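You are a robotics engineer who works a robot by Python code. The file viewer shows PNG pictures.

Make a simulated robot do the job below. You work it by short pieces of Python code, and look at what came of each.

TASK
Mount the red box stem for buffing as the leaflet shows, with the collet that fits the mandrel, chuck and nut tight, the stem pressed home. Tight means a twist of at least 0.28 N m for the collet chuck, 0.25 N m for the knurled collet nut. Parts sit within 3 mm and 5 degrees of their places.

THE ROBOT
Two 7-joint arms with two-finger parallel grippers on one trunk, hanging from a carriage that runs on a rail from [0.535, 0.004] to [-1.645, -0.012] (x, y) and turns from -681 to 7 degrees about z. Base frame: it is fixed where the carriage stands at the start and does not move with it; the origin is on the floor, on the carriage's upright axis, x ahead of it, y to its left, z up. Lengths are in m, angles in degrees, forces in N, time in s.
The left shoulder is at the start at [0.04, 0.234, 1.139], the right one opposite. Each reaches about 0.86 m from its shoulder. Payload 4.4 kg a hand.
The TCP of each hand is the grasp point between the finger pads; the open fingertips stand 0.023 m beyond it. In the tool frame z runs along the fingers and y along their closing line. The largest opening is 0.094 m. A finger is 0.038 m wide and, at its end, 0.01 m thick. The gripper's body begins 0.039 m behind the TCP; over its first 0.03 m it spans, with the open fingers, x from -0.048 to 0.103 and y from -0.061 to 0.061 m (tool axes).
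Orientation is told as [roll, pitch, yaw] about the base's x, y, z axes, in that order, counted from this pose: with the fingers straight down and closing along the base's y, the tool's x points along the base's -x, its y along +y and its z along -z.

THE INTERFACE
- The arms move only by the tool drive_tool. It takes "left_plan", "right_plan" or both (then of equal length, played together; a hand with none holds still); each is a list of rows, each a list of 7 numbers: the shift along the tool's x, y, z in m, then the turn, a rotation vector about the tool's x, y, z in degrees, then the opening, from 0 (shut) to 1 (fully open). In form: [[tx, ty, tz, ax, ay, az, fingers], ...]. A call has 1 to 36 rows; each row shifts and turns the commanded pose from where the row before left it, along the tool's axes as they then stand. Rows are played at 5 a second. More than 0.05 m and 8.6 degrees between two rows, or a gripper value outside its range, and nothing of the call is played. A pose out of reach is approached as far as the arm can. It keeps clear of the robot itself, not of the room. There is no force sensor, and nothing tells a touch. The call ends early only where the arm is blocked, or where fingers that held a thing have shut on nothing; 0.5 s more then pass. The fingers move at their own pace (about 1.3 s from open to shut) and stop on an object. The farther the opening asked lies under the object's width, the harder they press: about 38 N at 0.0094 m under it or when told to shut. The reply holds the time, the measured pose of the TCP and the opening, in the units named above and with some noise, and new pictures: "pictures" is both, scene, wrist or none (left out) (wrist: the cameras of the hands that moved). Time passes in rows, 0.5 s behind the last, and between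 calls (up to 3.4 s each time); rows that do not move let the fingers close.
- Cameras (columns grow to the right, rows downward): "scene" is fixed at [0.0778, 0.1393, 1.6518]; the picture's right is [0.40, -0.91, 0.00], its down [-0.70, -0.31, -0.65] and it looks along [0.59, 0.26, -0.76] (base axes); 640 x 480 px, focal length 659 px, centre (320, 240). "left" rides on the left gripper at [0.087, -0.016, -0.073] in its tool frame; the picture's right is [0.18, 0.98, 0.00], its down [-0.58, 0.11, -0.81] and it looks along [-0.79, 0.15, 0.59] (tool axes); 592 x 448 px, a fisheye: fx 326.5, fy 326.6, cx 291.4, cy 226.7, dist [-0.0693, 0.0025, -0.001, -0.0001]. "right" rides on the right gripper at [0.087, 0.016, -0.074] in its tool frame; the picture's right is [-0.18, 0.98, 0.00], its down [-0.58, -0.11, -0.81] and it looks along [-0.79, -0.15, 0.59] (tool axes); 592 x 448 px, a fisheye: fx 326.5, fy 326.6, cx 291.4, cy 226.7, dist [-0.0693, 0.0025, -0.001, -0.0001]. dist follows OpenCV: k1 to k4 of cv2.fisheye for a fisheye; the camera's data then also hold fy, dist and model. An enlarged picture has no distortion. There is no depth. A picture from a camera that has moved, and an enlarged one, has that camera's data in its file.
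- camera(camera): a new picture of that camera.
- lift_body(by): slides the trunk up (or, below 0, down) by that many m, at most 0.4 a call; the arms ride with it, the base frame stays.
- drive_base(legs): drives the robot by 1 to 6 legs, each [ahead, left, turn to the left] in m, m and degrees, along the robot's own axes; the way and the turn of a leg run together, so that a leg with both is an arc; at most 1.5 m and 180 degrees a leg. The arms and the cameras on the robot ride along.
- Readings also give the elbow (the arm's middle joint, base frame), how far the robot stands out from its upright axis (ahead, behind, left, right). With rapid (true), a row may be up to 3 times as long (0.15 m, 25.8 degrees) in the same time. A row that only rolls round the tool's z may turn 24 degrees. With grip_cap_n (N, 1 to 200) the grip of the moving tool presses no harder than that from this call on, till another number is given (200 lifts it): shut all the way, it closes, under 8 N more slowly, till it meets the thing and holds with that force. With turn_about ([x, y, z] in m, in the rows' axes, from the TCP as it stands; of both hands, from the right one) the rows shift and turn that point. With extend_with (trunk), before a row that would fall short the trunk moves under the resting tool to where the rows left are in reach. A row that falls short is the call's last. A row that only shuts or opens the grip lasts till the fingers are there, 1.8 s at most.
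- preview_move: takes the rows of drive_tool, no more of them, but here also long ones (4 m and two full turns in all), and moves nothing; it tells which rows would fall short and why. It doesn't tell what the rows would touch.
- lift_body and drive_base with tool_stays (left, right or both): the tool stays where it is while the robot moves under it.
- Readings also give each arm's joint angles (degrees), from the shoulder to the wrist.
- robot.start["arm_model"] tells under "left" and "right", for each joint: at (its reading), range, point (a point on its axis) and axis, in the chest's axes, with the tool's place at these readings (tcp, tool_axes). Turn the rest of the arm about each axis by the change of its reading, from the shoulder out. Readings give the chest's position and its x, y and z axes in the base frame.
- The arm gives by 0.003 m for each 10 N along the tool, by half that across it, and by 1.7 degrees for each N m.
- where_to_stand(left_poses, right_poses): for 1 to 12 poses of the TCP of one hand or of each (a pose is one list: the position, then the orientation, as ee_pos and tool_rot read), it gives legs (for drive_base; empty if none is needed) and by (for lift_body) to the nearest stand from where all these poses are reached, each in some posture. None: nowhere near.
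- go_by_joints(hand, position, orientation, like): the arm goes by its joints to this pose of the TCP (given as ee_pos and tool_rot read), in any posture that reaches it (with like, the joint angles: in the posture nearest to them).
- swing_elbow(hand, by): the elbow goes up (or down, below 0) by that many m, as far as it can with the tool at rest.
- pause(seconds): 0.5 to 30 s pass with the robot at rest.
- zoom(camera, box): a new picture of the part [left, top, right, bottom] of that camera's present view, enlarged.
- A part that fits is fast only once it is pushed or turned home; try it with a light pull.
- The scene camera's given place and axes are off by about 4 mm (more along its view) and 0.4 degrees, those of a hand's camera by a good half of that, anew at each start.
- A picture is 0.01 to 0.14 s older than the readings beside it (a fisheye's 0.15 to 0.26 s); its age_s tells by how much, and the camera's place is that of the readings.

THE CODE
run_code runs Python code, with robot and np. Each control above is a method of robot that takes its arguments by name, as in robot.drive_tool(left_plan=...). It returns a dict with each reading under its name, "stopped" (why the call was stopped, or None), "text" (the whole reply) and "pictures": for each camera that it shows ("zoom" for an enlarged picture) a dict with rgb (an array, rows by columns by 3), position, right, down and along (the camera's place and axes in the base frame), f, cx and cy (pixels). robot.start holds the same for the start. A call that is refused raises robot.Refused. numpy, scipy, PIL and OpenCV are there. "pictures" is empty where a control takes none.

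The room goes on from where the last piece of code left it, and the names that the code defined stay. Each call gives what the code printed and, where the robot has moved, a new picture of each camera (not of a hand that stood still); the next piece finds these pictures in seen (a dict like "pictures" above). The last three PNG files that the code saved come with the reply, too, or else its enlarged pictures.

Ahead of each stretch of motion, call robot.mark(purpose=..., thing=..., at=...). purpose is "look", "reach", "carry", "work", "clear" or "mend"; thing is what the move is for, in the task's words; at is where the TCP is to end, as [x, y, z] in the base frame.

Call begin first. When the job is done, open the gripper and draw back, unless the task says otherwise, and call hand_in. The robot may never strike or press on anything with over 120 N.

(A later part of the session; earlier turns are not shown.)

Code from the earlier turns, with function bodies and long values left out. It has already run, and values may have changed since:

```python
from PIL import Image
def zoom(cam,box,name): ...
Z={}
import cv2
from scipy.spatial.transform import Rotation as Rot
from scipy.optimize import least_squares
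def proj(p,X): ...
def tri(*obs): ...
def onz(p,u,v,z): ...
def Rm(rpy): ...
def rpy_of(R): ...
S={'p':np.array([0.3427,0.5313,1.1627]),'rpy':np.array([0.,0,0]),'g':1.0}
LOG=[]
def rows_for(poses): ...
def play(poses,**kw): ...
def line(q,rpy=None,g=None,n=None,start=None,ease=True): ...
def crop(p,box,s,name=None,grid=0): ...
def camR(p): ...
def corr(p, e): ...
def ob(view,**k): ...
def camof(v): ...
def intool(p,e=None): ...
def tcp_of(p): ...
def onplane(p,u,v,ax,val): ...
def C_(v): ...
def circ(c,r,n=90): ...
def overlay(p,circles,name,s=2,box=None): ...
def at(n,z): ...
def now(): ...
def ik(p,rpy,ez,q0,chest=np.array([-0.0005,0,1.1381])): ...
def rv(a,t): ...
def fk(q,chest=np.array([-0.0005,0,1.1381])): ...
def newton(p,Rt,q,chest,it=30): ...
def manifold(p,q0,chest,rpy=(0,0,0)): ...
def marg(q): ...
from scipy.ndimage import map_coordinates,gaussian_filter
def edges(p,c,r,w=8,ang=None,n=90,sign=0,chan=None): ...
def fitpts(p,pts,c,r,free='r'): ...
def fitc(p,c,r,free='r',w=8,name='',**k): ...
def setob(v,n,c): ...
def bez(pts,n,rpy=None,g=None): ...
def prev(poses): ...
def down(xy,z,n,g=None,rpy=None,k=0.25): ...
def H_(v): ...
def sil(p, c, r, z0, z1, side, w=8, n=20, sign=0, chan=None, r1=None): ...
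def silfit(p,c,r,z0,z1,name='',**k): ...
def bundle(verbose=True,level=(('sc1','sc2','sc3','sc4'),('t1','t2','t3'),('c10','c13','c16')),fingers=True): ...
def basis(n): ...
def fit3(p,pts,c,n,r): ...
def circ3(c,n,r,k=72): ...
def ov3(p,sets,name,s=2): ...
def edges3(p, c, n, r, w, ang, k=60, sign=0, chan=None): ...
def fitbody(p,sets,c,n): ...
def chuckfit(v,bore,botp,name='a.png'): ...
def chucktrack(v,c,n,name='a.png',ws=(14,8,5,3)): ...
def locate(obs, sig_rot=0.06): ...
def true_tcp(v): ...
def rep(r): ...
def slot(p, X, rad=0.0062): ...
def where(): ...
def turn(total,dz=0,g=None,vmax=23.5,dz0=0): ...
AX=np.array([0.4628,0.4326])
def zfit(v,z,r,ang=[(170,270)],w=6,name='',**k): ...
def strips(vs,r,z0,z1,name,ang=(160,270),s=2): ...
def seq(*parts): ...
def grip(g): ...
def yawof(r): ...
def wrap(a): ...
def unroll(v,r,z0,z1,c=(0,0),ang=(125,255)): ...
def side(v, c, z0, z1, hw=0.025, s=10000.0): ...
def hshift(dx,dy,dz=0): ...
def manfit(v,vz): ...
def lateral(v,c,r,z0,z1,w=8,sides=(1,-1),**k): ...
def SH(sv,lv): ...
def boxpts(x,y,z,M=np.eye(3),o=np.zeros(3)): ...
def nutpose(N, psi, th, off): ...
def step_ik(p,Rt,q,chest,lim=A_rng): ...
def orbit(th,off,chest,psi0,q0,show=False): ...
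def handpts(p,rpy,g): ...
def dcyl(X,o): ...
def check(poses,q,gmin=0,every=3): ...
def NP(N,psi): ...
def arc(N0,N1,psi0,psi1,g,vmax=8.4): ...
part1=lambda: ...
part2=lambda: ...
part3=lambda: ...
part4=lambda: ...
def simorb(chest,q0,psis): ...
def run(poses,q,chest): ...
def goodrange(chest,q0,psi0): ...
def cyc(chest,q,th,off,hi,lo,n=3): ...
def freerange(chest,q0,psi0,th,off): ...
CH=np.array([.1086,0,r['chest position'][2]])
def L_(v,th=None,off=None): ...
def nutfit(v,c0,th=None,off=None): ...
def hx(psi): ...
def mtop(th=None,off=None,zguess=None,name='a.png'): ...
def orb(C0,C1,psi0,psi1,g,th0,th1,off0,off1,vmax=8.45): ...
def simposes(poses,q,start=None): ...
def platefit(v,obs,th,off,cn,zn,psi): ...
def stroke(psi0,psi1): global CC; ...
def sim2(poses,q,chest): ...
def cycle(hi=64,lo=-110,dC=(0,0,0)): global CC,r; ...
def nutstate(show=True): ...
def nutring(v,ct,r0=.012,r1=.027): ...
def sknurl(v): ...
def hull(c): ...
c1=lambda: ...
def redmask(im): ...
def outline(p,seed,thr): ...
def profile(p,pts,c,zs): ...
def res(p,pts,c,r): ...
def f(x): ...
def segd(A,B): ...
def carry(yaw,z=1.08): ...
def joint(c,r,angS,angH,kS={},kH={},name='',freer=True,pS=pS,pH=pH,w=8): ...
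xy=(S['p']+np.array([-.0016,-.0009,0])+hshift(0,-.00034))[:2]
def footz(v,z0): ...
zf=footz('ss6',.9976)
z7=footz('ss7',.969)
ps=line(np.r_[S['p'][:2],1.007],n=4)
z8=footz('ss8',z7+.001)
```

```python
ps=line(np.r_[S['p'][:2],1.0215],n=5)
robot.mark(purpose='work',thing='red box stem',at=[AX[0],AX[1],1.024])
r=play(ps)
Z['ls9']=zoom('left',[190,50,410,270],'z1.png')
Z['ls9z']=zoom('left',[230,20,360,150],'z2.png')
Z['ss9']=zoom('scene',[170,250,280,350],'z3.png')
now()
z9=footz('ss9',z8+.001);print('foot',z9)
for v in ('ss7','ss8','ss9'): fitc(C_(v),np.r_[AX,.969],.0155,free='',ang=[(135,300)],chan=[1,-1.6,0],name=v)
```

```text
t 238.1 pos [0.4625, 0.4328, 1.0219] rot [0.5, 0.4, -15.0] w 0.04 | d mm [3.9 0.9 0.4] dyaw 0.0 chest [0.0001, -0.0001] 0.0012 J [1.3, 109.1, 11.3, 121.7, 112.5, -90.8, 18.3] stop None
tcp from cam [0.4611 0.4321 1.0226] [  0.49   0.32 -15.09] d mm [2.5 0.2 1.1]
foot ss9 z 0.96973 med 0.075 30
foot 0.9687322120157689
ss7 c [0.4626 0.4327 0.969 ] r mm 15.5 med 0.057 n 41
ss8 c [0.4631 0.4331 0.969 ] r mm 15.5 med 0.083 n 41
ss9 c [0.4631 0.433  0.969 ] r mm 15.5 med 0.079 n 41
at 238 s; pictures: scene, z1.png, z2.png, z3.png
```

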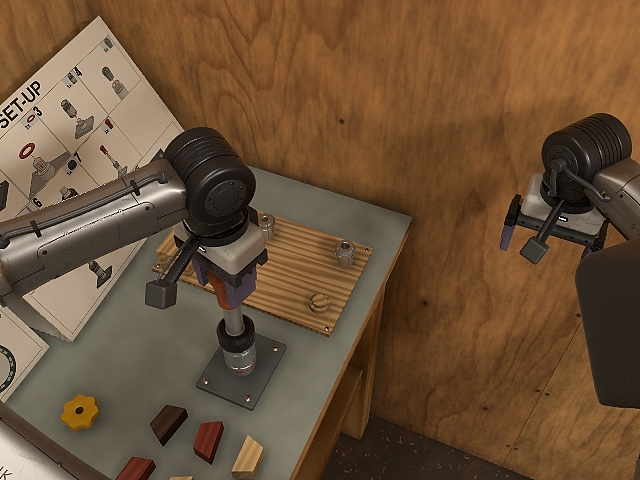

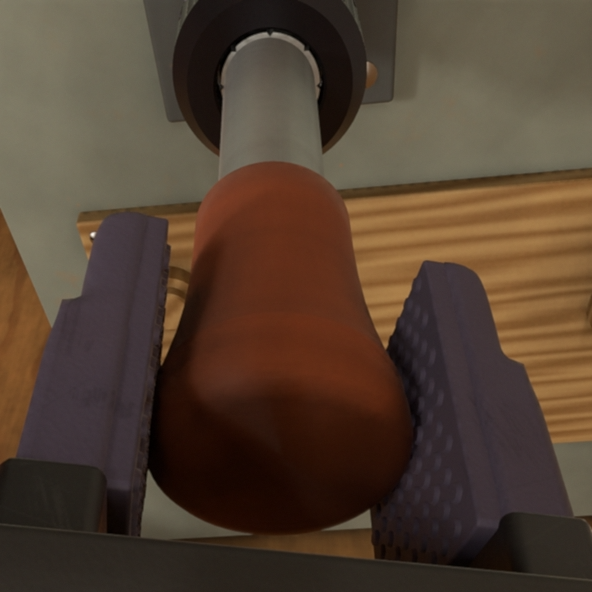

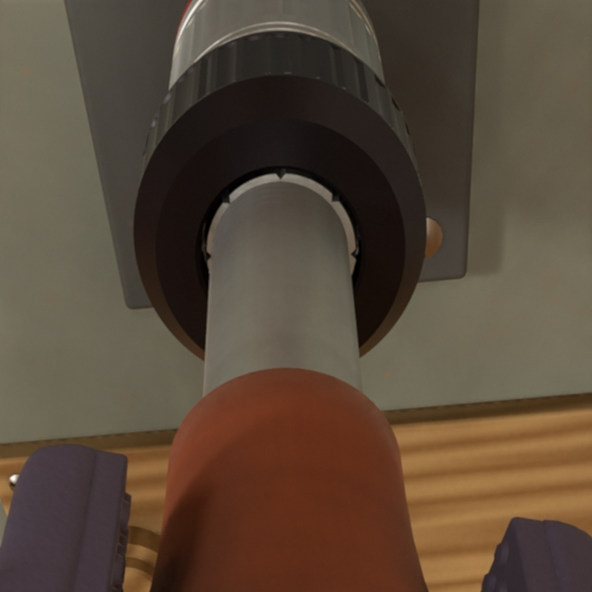

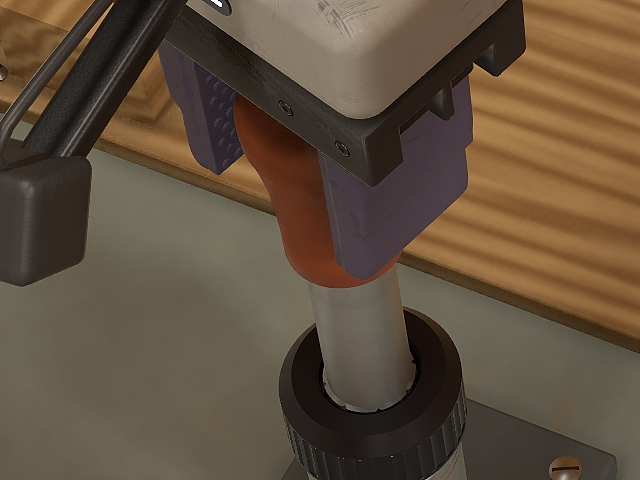

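```python
for v in ('sref','ss7','ss8','ss9'):
    lateral(v,AX,.0115,.935,.955,w=6)
    if v!='sref': fitc(C_(v),np.r_[AX,.904],.0235,free='r',w=8,ang=[(-100,-10),(90,160)],name='nut '+v)
b=[250,170,480,470]
Image.fromarray(np.hstack([crop(Z[v]['rgb'],b,2.5) for v in ('ss7','ss8','ss9')])).save('z1.png')
b=[120,0,450,460]
Image.fromarray(np.hstack([crop(Z[v]['rgb'],b,1.7) for v in ('ls7z','ls8z','ls9z')])).save('z2.png')
Z['ss9b']=zoom('scene',[185,285,285,385],'z3.png')
```

```text
sref 0.935 0.955 edges mm [[-11.44, 0.0], [10.59, 0.26]] centre -0.42 dia 22.03
ss7 0.935 0.955 edges mm [[-11.5, 0.0], [11.83, 0.03]] centre 0.16 dia 23.33
nut ss7 c [0.4617 0.4319 0.904 ] r mm 25.0 med 0.015 n 39
ss8 0.935 0.955 edges mm [[-11.44, 0.0], [11.86, 0.03]] centre 0.21 dia 23.29
nut ss8 c [0.4617 0.4319 0.904 ] r mm 24.99 med 0.01 n 39
ss9 0.935 0.955 edges mm [[-11.63, 0.03], [11.7, 0.03]] centre 0.03 dia 23.33
nut ss9 c [0.4617 0.4319 0.904 ] r mm 25.0 med 0.013 n 39
at 238 s; pictures: z1.png, z2.png, z3.png
```

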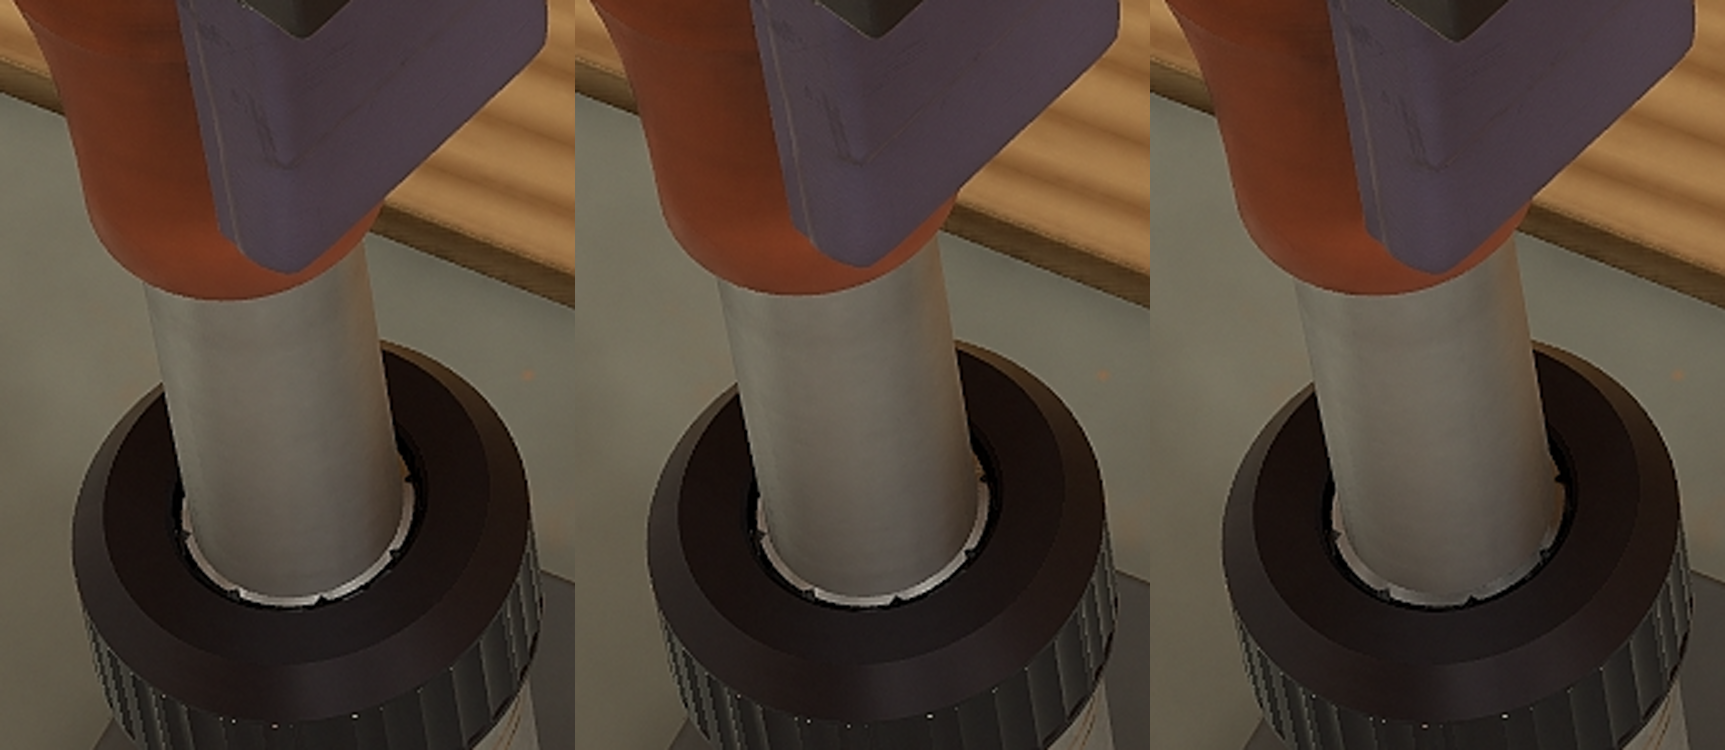

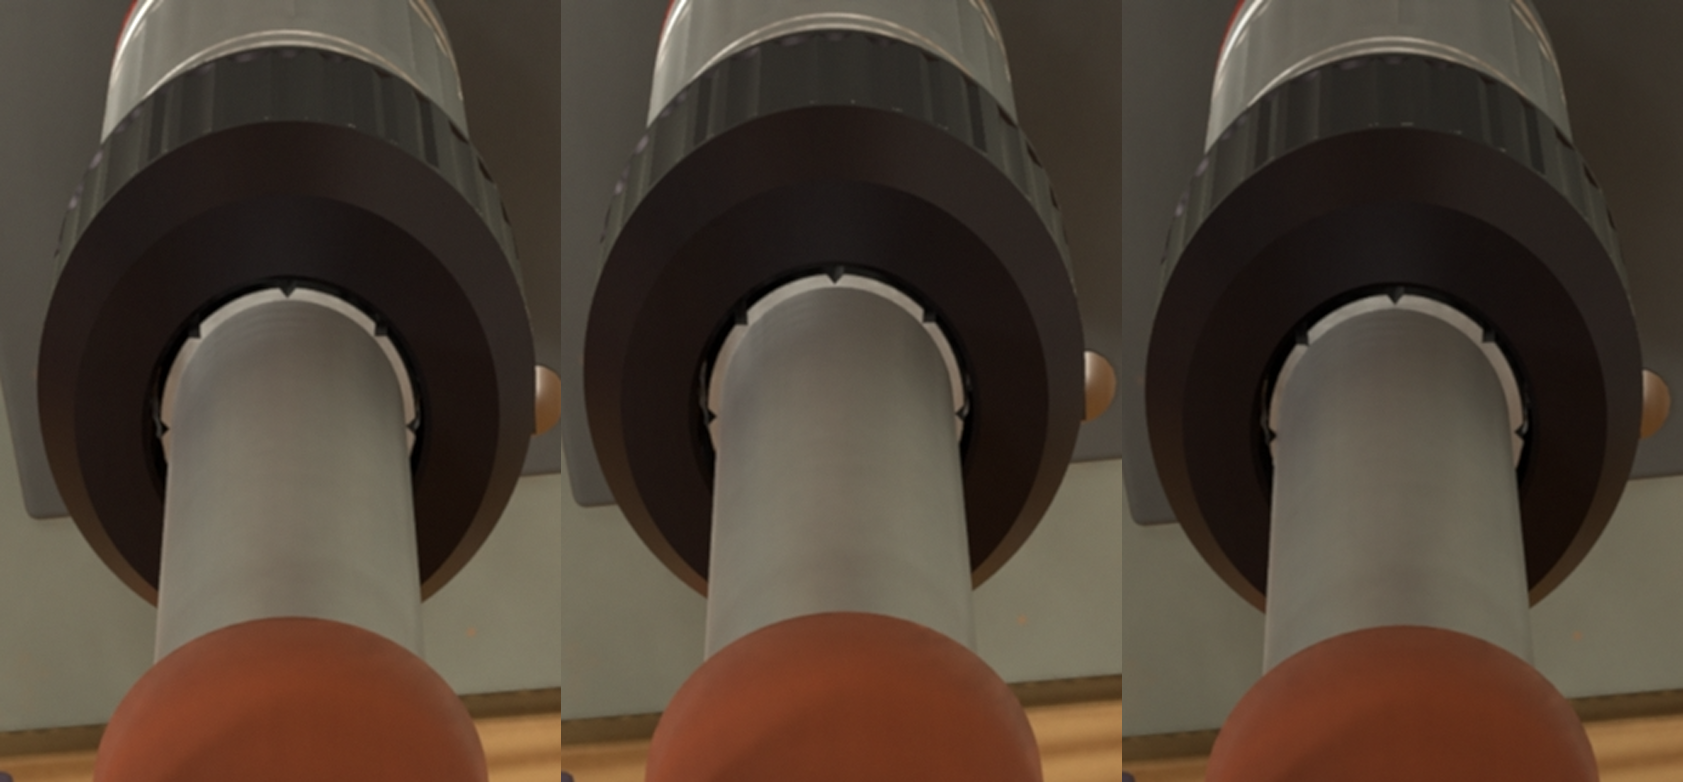

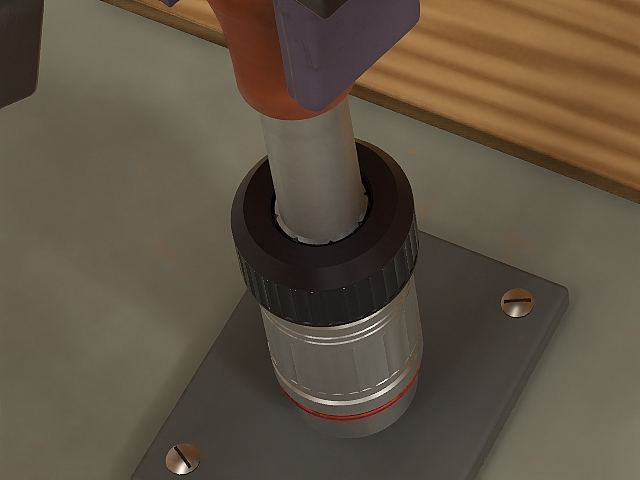

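```python
def gray(p): return cv2.cvtColor(p['rgb'],cv2.COLOR_RGB2GRAY)
def shift(a,b,box):
    A=gaussian_filter(a.astype(float),(1,1,0));B=gaussian_filter(b.astype(float),(1,1,0))
    yy,xx=np.mgrid[box[1]:box[3],box[0]:box[2]];T=A[box[1]:box[3],box[0]:box[2]]
    def f(x):
        W=np.stack([map_coordinates(B[...,k],[yy+x[1],xx+x[0]],order=1,mode='nearest') for k in range(3)],-1);return (W*x[2]+x[3]-T).ravel()
    best=min(((np.sum(f([dx,dy,1,0])**2),dx,dy) for dx in range(-12,13,3) for dy in range(-12,13,3)))
    return least_squares(f,[best[1]+.1,best[2]+.1,1,0],diff_step=None,x_scale=[1,1,.1,10]).x[:2]
boxes=dict(trayL=[70,195,100,250],trayR=[490,160,570,200],trayFar=[545,425,585,460],plateR=[375,60,410,110],plateL=[160,95,190,130],nutL=[170,20,200,100],nutR=[345,20,385,60],collet=[215,18,340,70],foot=[190,150,365,215],head=[170,470,370,535],finger=[70,280,160,450])
for v in ('ls8','ls9'):
    print(v,{k:shift(Z['ls7']['rgb'],Z[v]['rgb'],b).round(2).tolist() for k,b in boxes.items()})
boxes=dict(foot=[275,235,340,295],headL=[228,110,270,200],fingtip=[335,235,385,285],screw=[270,95,355,160],body=[440,20,530,110],cam=[10,140,100,295],nut=[275,350,470,470])
for v in ('ss8','ss9'):
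    print(v,{k:shift(Z['ss7']['rgb'],Z[v]['rgb'],b).round(2).tolist() for k,b in boxes.items()})
X=np.r_[AX,.969]
for v in ('ss7','ls7'):
    p=C_(v);print(v,[(proj(p,(X+d)[None])-proj(p,X[None]))[0].round(2) for d in np.eye(3)*.001])
```

```text
ls8 {'trayL': [-5.43, -3.58], 'trayR': [-4.79, -5.04], 'trayFar': [-1.44, -4.84], 'plateR': [-4.29, -5.38], 'plateL': [-5.44, -4.75], 'nutL': [-5.88, -5.58], 'nutR': [-4.73, -5.62], 'collet': [-5.12, -5.42], 'foot': [-3.46, -3.28], 'head': [-1.41, 0.05], 'finger': [-0.27, -0.11]}
ls9 {'trayL': [-7.41, 3.31], 'trayR': [-5.52, 0.13], 'trayFar': [-0.36, -1.54], 'plateR': [-6.91, 1.47], 'plateL': [-6.04, 2.36], 'nutL': [-5.53, 2.51], 'nutR': [-5.82, 2.22], 'collet': [-5.64, 2.57], 'foot': [-4.51, 2.47], 'head': [-1.66, 3.9], 'finger': [-0.22, 0.08]}
ss8 {'foot': [-0.64, -2.02], 'headL': [-1.58, -2.42], 'fingtip': [-0.75, -2.28], 'screw': [-0.32, 0.37], 'body': [-0.76, -0.43], 'cam': [0.29, 1.92], 'nut': [-0.02, -0.07]}
ss9 {'foot': [-0.4, -2.05], 'headL': [-0.88, -1.48], 'fingtip': [-1.38, -0.59], 'screw': [2.29, 0.92], 'body': [1.84, 1.85], 'cam': [3.95, 0.49], 'nut': [-0.02, -0.52]}
ss7 [array([ 1.89, -2.91]), array([-3.39, -1.31]), array([-0.4 , -2.21])]
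ls7 [array([0.39, 4.18]), array([ 4.86, -0.33]), array([-0.01,  2.96])]
at 238 s; pictures: none, as the robot has not moved
```

```python
p=C_('ls7');pS=C_('ss7')
boxes=dict(trayL=([70,195,100,250],.808),trayFar=([545,425,585,460],.797),plateR=([375,70,410,110],.803),plateL=([160,100,190,130],.803),nutL=([170,20,200,100],.904),nutR=([345,0,385,55],.904),collet=([215,18,340,70],.903))
g7=gray(p);fe=cv2.goodFeaturesToTrack(g7,200,.01,12)[:,0]
for v,sv,sf,sh in (('ls8','ss8',[-.64,-2.02],[-1.58,-2.42]),('ls9','ss9',[-.4,-2.05],[-.88,-1.48])):
    Xs=np.array([onz(p,(b[0]+b[2])/2,(b[1]+b[3])/2,z) for b,z in boxes.values()]);U=np.array([shift(p['rgb'],Z[v]['rgb'],b) for b,z in boxes.values()])
    W=np.ones_like(U);W[1,0]=0.05
    o=np.r_[AX,1.022]
    def mv(x,X): return proj(p,Rot.from_rotvec(x[3:]).apply(X-o)+o+x[:3])-proj(p,X)
    s=least_squares(lambda x:np.r_[((mv(x,Xs)-U)*W).ravel(),x[:3]*100],np.zeros(6),x_scale=.001)
    print(v,'hand moved mm',(-s.x[:3]*1000).round(2),'deg',np.degrees(-s.x[3:]).round(2),'rms',np.sqrt(np.mean(s.fun**2)).round(2))
    for nm,X,b,ss_ in (('foot',np.r_[AX[0]-.012,AX[1],.969],[190,150,365,215],sf),('head',np.r_[AX[0]+.015,AX[1],1.027],[170,470,370,535],sh)):
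        u=shift(p['rgb'],Z[v]['rgb'],b)-mv(s.x,X[None])[0]
        J=np.vstack([np.array([(proj(q_,(X+d)[None])-proj(q_,X[None]))[0] for d in np.eye(3)*.001]).T for q_ in (p,pS)])
        sol=np.linalg.lstsq(J,np.r_[u,ss_],rcond=None)[0];print('  ',nm,'resid px',u.round(2),'motion mm',sol.round(2))
```

```text
ls8 hand moved mm [ 0.51  0.53 -0.63] deg [ 0.28 -0.45  0.16] rms 0.55
   foot resid px [ 0.92 -1.21] motion mm [-0.11  0.23  0.19]
   head resid px [ 1.92 -0.99] motion mm [ 0.31  0.45 -0.22]
ls9 hand moved mm [-0.21 -0.13 -0.59] deg [0.74 0.   0.06] rms 0.35
   foot resid px [-1.73 -0.49] motion mm [-0.59 -0.23  1.15]
   head resid px [-2.76  0.45] motion mm [-0.44 -0.29  0.57]
at 238 s; pictures: none, as the robot has not moved
```

```python
for (s_,r_) in LOG[-5:]:
    ch=np.array(r_['chest position'],float)
    t=fk(np.array(r_['left_joint angles'],float),CH)
    print(np.round(s_['p'],4),r_['chest position'],((t[0]-s_['p'])*1000).round(2),t[0].round(4),rpy_of(t[1]).round(2),r_['left_joint angles'],np.round(r_['chest axes'],4).tolist())
```

```text
[0.4603 0.4331 1.08  ] [0.1081, 0.0011, 1.0414] [ 3.57 -0.45  1.89] [0.4639 0.4326 1.0819] [ -0.45  -0.1  -15.13] [2.4, 113.5, 16.3, 116.2, 119.8, -95.0, 15.4] [[1.0, 0.0012, -0.0001], [-0.0012, 1.0, 0.0], [0.0001, 0.0, 1.0]]
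[0.4586 0.4319 1.049 ] [0.1082, 0.0011, 1.0414] [4.61 0.42 1.7 ] [0.4632 0.4323 1.0507] [ -0.17   0.2  -15.07] [2.0, 111.1, 13.8, 119.2, 116.3, -92.9, 17.0] [[1.0, 0.0011, 0.0], [-0.0011, 1.0, 0.0], [0.0, 0.0, 1.0]]
[0.4586 0.4319 1.0145] [0.1086, 0.0022, 1.0416] [ 4.17 -0.23  6.19] [0.4628 0.4316 1.0207] [ -0.25   0.04 -15.16] [1.6, 108.5, 11.3, 121.7, 112.7, -90.8, 18.3] [[1.0, 0.0012, 0.0003], [-0.0012, 1.0, 0.0005], [-0.0003, -0.0005, 1.0]]
[0.4586 0.4319 1.007 ] [0.1091, 0.0027, 1.0416] [ 4.84  0.58 12.42] [0.4634 0.4325 1.0194] [  0.25  -0.24 -15.08] [1.7, 108.4, 11.1, 121.9, 112.0, -90.6, 18.5] [[1.0, 0.0011, 0.0008], [-0.0011, 1.0, 0.0011], [-0.0008, -0.0011, 1.0]]
[0.4586 0.4319 1.0215] [0.1084, -0.0004, 1.0408] [ 4.33  0.53 -0.38] [0.4629 0.4324 1.0211] [  0.44   0.43 -15.14] [1.3, 109.1, 11.3, 121.7, 112.5, -90.8, 18.3] [[1.0, 0.0012, -0.0001], [-0.0012, 1.0, 0.0001], [0.0001, -0.0001, 1.0]]
at 238 s; pictures: none, as the robot has not moved
```

```python
ps=line(np.r_[S['p'][:2],1.0235],n=2)
robot.mark(purpose='work',thing='red box stem',at=[AX[0],AX[1],1.024])
r=play(ps)
Z['ls10']=zoom('left',[190,50,410,270],'z1.png')
Z['ss10']=zoom('scene',[170,250,280,350],'z3.png')
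now()
z10=footz('ss10',z9+.001);print('foot',z10)
t=fk(np.array(r['left_joint angles'],float),CH);print(t[0].round(4),r['chest position'])
boxes=dict(foot=[275,235,340,295],headL=[228,110,270,200],fingtip=[335,235,385,285],screw=[270,95,355,160],body=[440,20,530,110],cam=[10,140,100,295],nut=[275,350,470,470])
print({k:shift(Z['ss9']['rgb'],Z['ss10']['rgb'],b).round(2).tolist() for k,b in boxes.items()})
```

```text
t 238.7 pos [0.4625, 0.4344, 1.0243] rot [0.4, 0.4, -15.0] w 0.04 | d mm [3.9 2.5 0.8] dyaw 0.0 chest [0.0002, -0.0001] 0.0012 J [1.3, 109.4, 11.6, 121.5, 112.8, -90.9, 18.3] stop None
tcp from cam [0.4608 0.4321 1.0255] [  0.44   0.37 -15.1 ] d mm [2.2 0.2 2. ]
foot ss10 z 0.9721 med 0.001 30
foot 0.9710976317314451
[0.4633 0.4322 1.0242] [0.1083, -0.0004, 1.0409]
{'foot': [-0.39, -5.24], 'headL': [-0.53, -3.84], 'fingtip': [-0.04, -5.39], 'screw': [-0.13, -6.2], 'body': [0.2, -5.62], 'cam': [-0.83, -6.07], 'nut': [0.02, 0.06]}
at 239 s; pictures: scene, z1.png, z3.png
```

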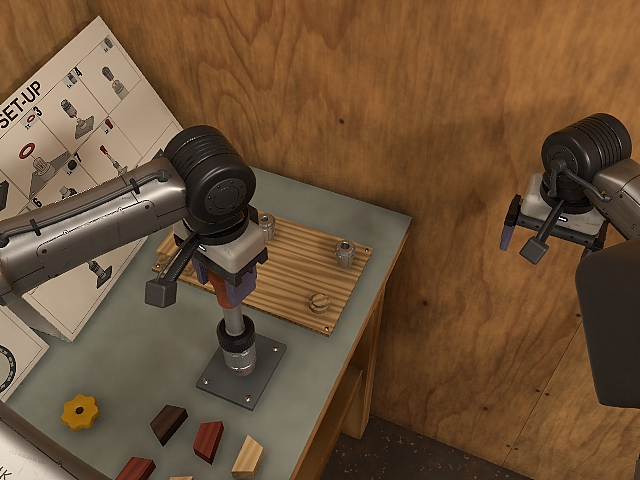

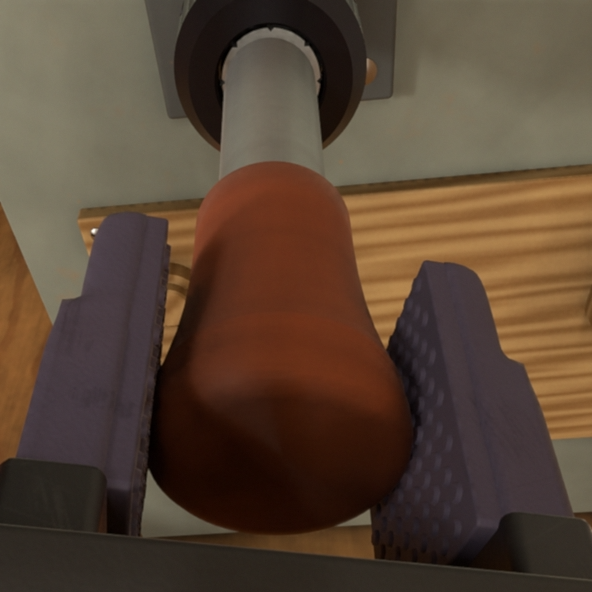

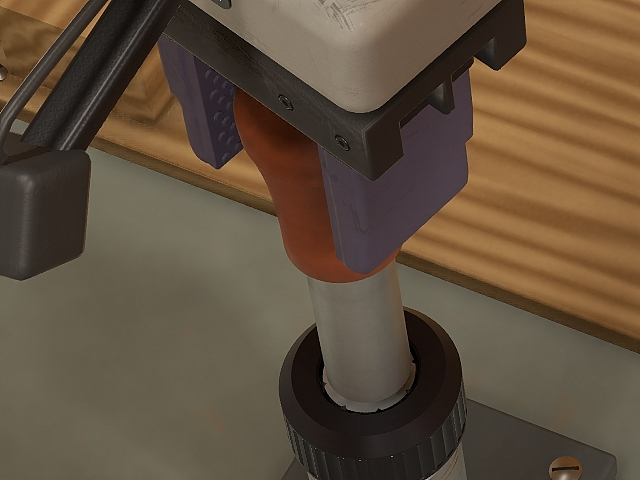

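```python
Z['ls10z']=zoom('left',[230,20,360,150],'z3.png')
b=[300,330,440,440]
Image.fromarray(np.vstack([np.hstack([crop(Z[v]['rgb'],b,6) for v in vs]) for vs in (('ss7','ss8'),('ss9','ss10'))])).save('z1.png')
b=[180,130,390,300]
Image.fromarray(np.vstack([np.hstack([crop(Z[v]['rgb'],b,4) for v in vs]) for vs in (('ls7z','ls8z'),('ls9z','ls10z'))])).save('z2.png')
```

```text
at 239 s; pictures: z3.png, z1.png, z2.png
```

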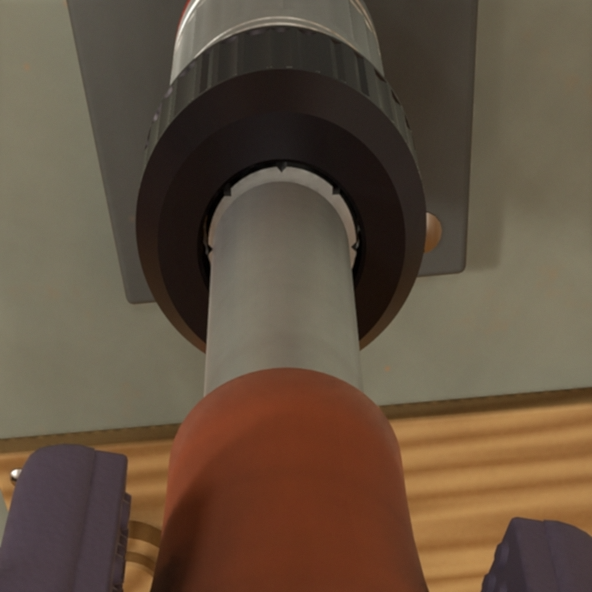

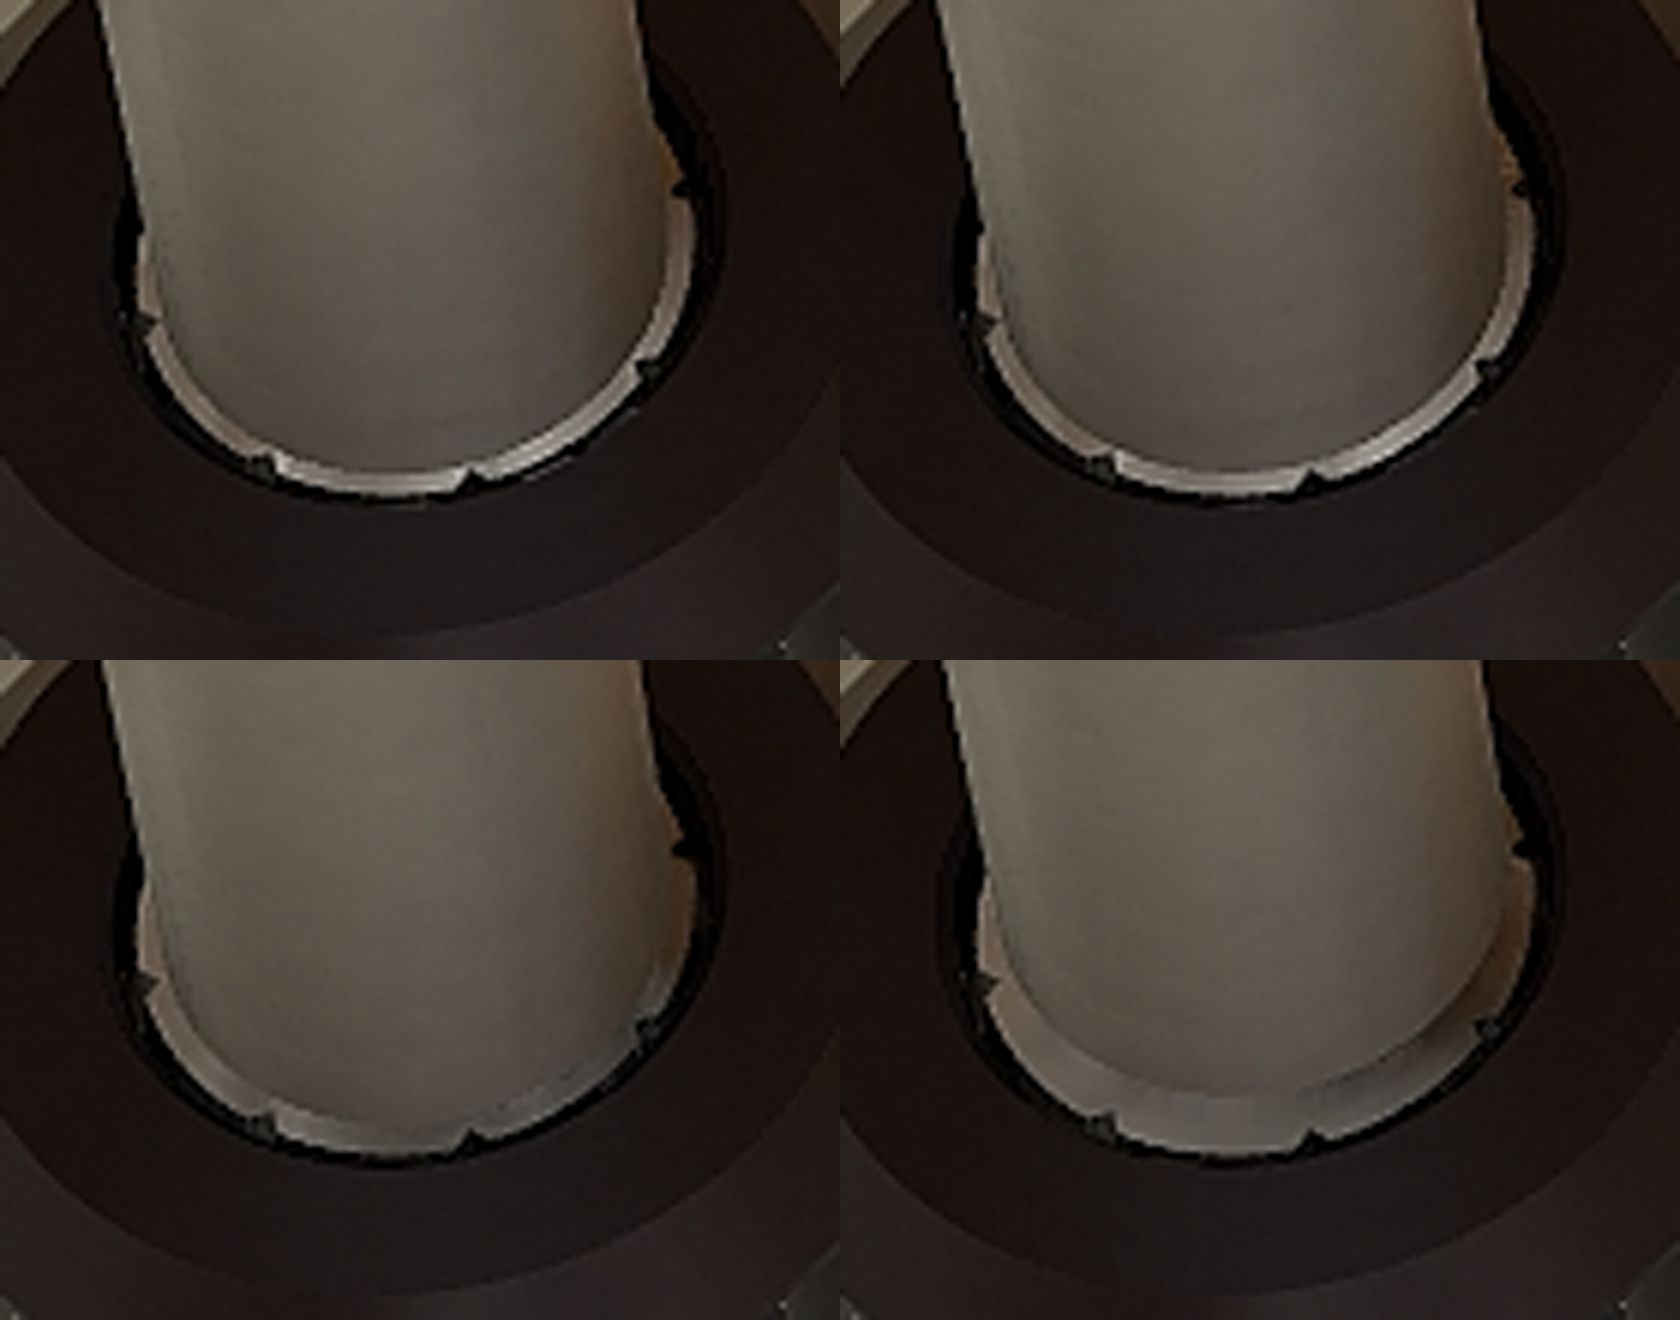

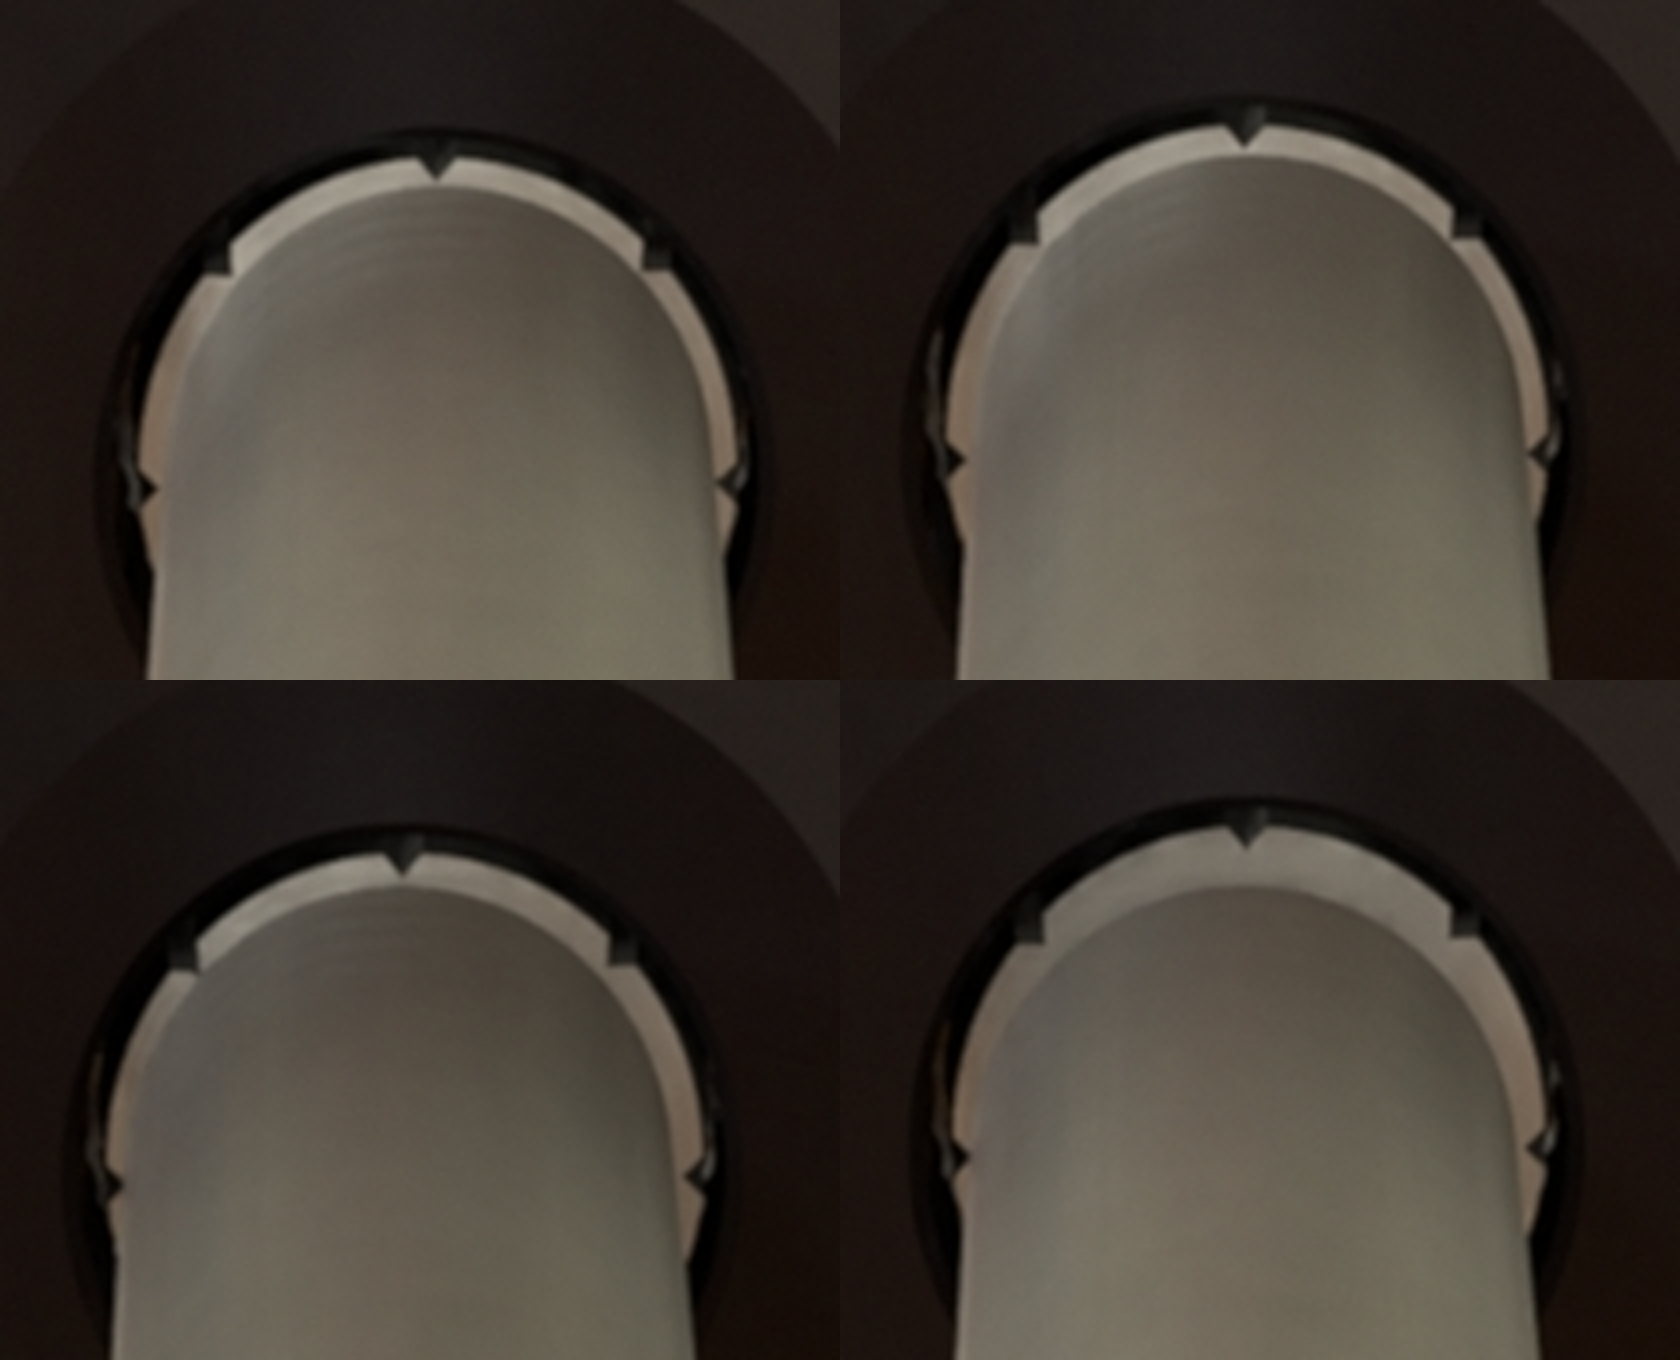

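```python
for (s_,r_) in LOG[-36:-9]:
    R=Rm(r_['left_tool_rot'])@Rm(s_['rpy']).T
    print(round(r_['time_s'],1),np.round(s_['p'],4),np.round(s_['rpy']),s_['g'],r_['left_grip_width'],Rot.from_matrix(R).as_rotvec(degrees=True).round(2))
Z['llf']=zoom('left',[480,20,592,290],'z1.png')
Z['slf']=zoom('scene',[20,215,130,300],'z2.png')
Image.fromarray(np.hstack([Z[v]['rgb'] for v in ('l122','l123','l124','l125')])).save('z3.png')
```

```text
108.0 [0.4611 0.4346 0.97  ] [ 0.  0. 20.] 0.55 0.0518 [-0.06 -0.13  0.3 ]
113.2 [0.611  0.4665 0.8475] [ 0. 38. 58.] 0.76 0.0719 [ 0.17 -0.11  0.2 ]
115.5 [0.6111 0.4654 0.8398] [ 0. 38. 58.] 0.0 0.0493 [-0.04 -0.07  0.06]
116.6 [0.6111 0.4654 0.8648] [ 0. 38. 58.] 0.0 0.0493 [-0.04 -0.07  0.06]
120.0 [0.4682 0.446  1.0417] [ 0. 38. 68.] 0.0 0.0493 [ 0.06  0.15 -0.02]
123.1 [0.4681 0.4453 0.9257] [ 0. 38. 68.] 0.0 0.0493 [ 0.06  0.15 -0.02]
124.3 [0.4681 0.4453 0.9147] [ 0. 38. 68.] 0.0 0.0493 [-0.28  0.11 -0.2 ]
129.4 [0.4583 0.4181 0.9151] [   0.   38. -108.] 0.0 0.0493 [ 0.4  -0.05  0.36]
130.3 [0.4571 0.4207 0.9175] [   0.   38. -108.] 0.72 0.0676 [ 0.4  -0.05  0.36]
138.0 [0.4483 0.4445 0.9122] [  0.  34. 142.] 0.72 0.0676 [-0.38  0.05 -0.12]
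140.9 [0.4614 0.4503 0.912 ] [ 0. 34. 92.] 0.0 0.0496 [-0.21  0.16  0.19]
147.4 [0.4558 0.4149 0.9111] [   0.   34. -110.] 0.0 0.0496 [ 0.06  0.16 -0.09]
153.2 [0.4705 0.4491 0.9111] [ 0. 34. 64.] 0.7 0.0658 [-0.27  0.13  0.1 ]
159.0 [0.4562 0.4156 0.9104] [   0.   34. -110.] 0.0 0.0493 [-0.13  0.22  0.01]
164.6 [0.4705 0.4491 0.9104] [ 0. 34. 64.] 0.7 0.0658 [-0.29  0.32 -0.11]
170.4 [0.4562 0.4156 0.9097] [   0.   34. -110.] 0.0 0.049 [-0.23  0.26  0.21]
176.3 [0.4697 0.4491 0.9097] [ 0. 34. 64.] 0.7 0.0652 [-0.11  0.24 -0.11]
182.1 [0.4554 0.4156 0.909 ] [   0.   34. -110.] 0.0 0.0493 [-0.13  0.22  0.01]
187.7 [0.4697 0.4491 0.909 ] [ 0. 34. 64.] 0.7 0.0653 [-0.27  0.13 -0.1 ]
193.4 [0.4554 0.4156 0.9082] [   0.   34. -110.] 0.0 0.0494 [-0.1   0.3  -0.03]
199.0 [0.4693 0.4491 0.907 ] [ 0. 34. 64.] 0.7 0.0654 [-0.07  0.31 -0.07]
204.8 [0.455  0.4156 0.9063] [   0.   34. -110.] 0.0 0.0495 [-0.04  0.46 -0.02]
210.3 [0.4693 0.4491 0.9063] [ 0. 34. 64.] 0.7 0.0658 [-0.18  0.09 -0.2 ]
214.7 [0.4698 0.4166 0.9058] [  0.  34. -62.] 0.0 0.0498 [-0.03  0.27  0.17]
215.9 [0.4606 0.4145 0.9057] [  0.  34. -92.] 0.0 0.0498 [0.01 0.25 0.77]
217.0 [0.4562 0.4152 0.9057] [   0.   34. -106.] 0.0 0.0495 [-0.03  0.27  1.37]
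219.5 [0.4558 0.3998 1.0407] [   0.   28. -100.] 0.72 0.0674 [-0.07  0.19 -0.11]
Traceback (most recent call last):
  File "code136", line 6, in <module>
    Image.fromarray(np.hstack([Z[v]['rgb'] for v in ('l122','l123','l124','l125')])).save('z3.png')
                    ~~~~~~~~~^^^^^^^^^^^^^^^^^^^^^^^^^^^^^^^^^^^^^^^^^^^^^^^^^^^^^^
ValueError: all the input array dimensions except for the concatenation axis must match exactly, but along dimension 0, the array at index 0 has size 448 and the array at index 1 has size 592
at 239 s; pictures: z1.png, z2.png
```

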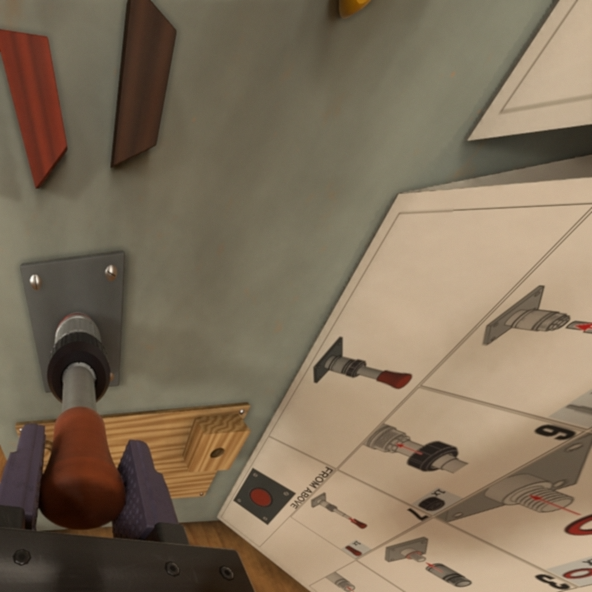

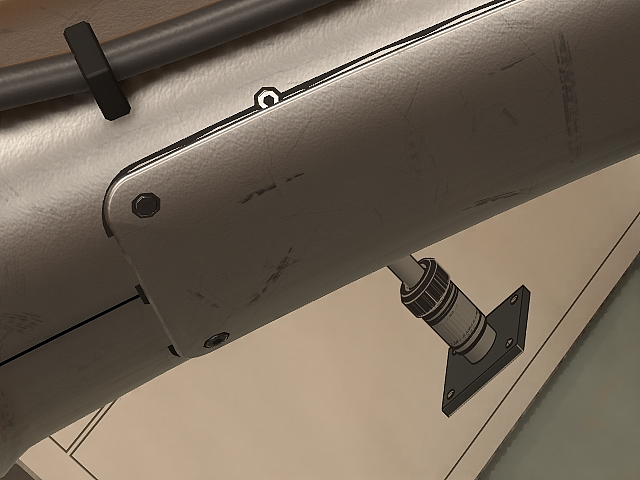

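```python
Z['llf']=zoom('left',[495,48,575,118],'z0.png')
Image.fromarray(np.rot90(Z['llf']['rgb'])).resize((1184,1184),Image.BICUBIC).save('z1.png')
ims=[Z[v]['rgb'] for v in ('l122','l123','l124','l125','l51_h','l52_h')]
ims=[cv2.resize(i,(592,int(592*i.shape[0]/i.shape[1]))) for i in ims]
ims=[np.vstack([i,np.zeros((592-i.shape[0],592,3),np.uint8)]) for i in ims]
Image.fromarray(np.vstack([np.hstack(ims[:3]),np.hstack(ims[3:])])).save('z2.png')
Z['ss10b']=zoom('scene',[170,250,300,415],'z3.png')
```

```text
at 239 s; pictures: z1.png, z2.png, z3.png
```

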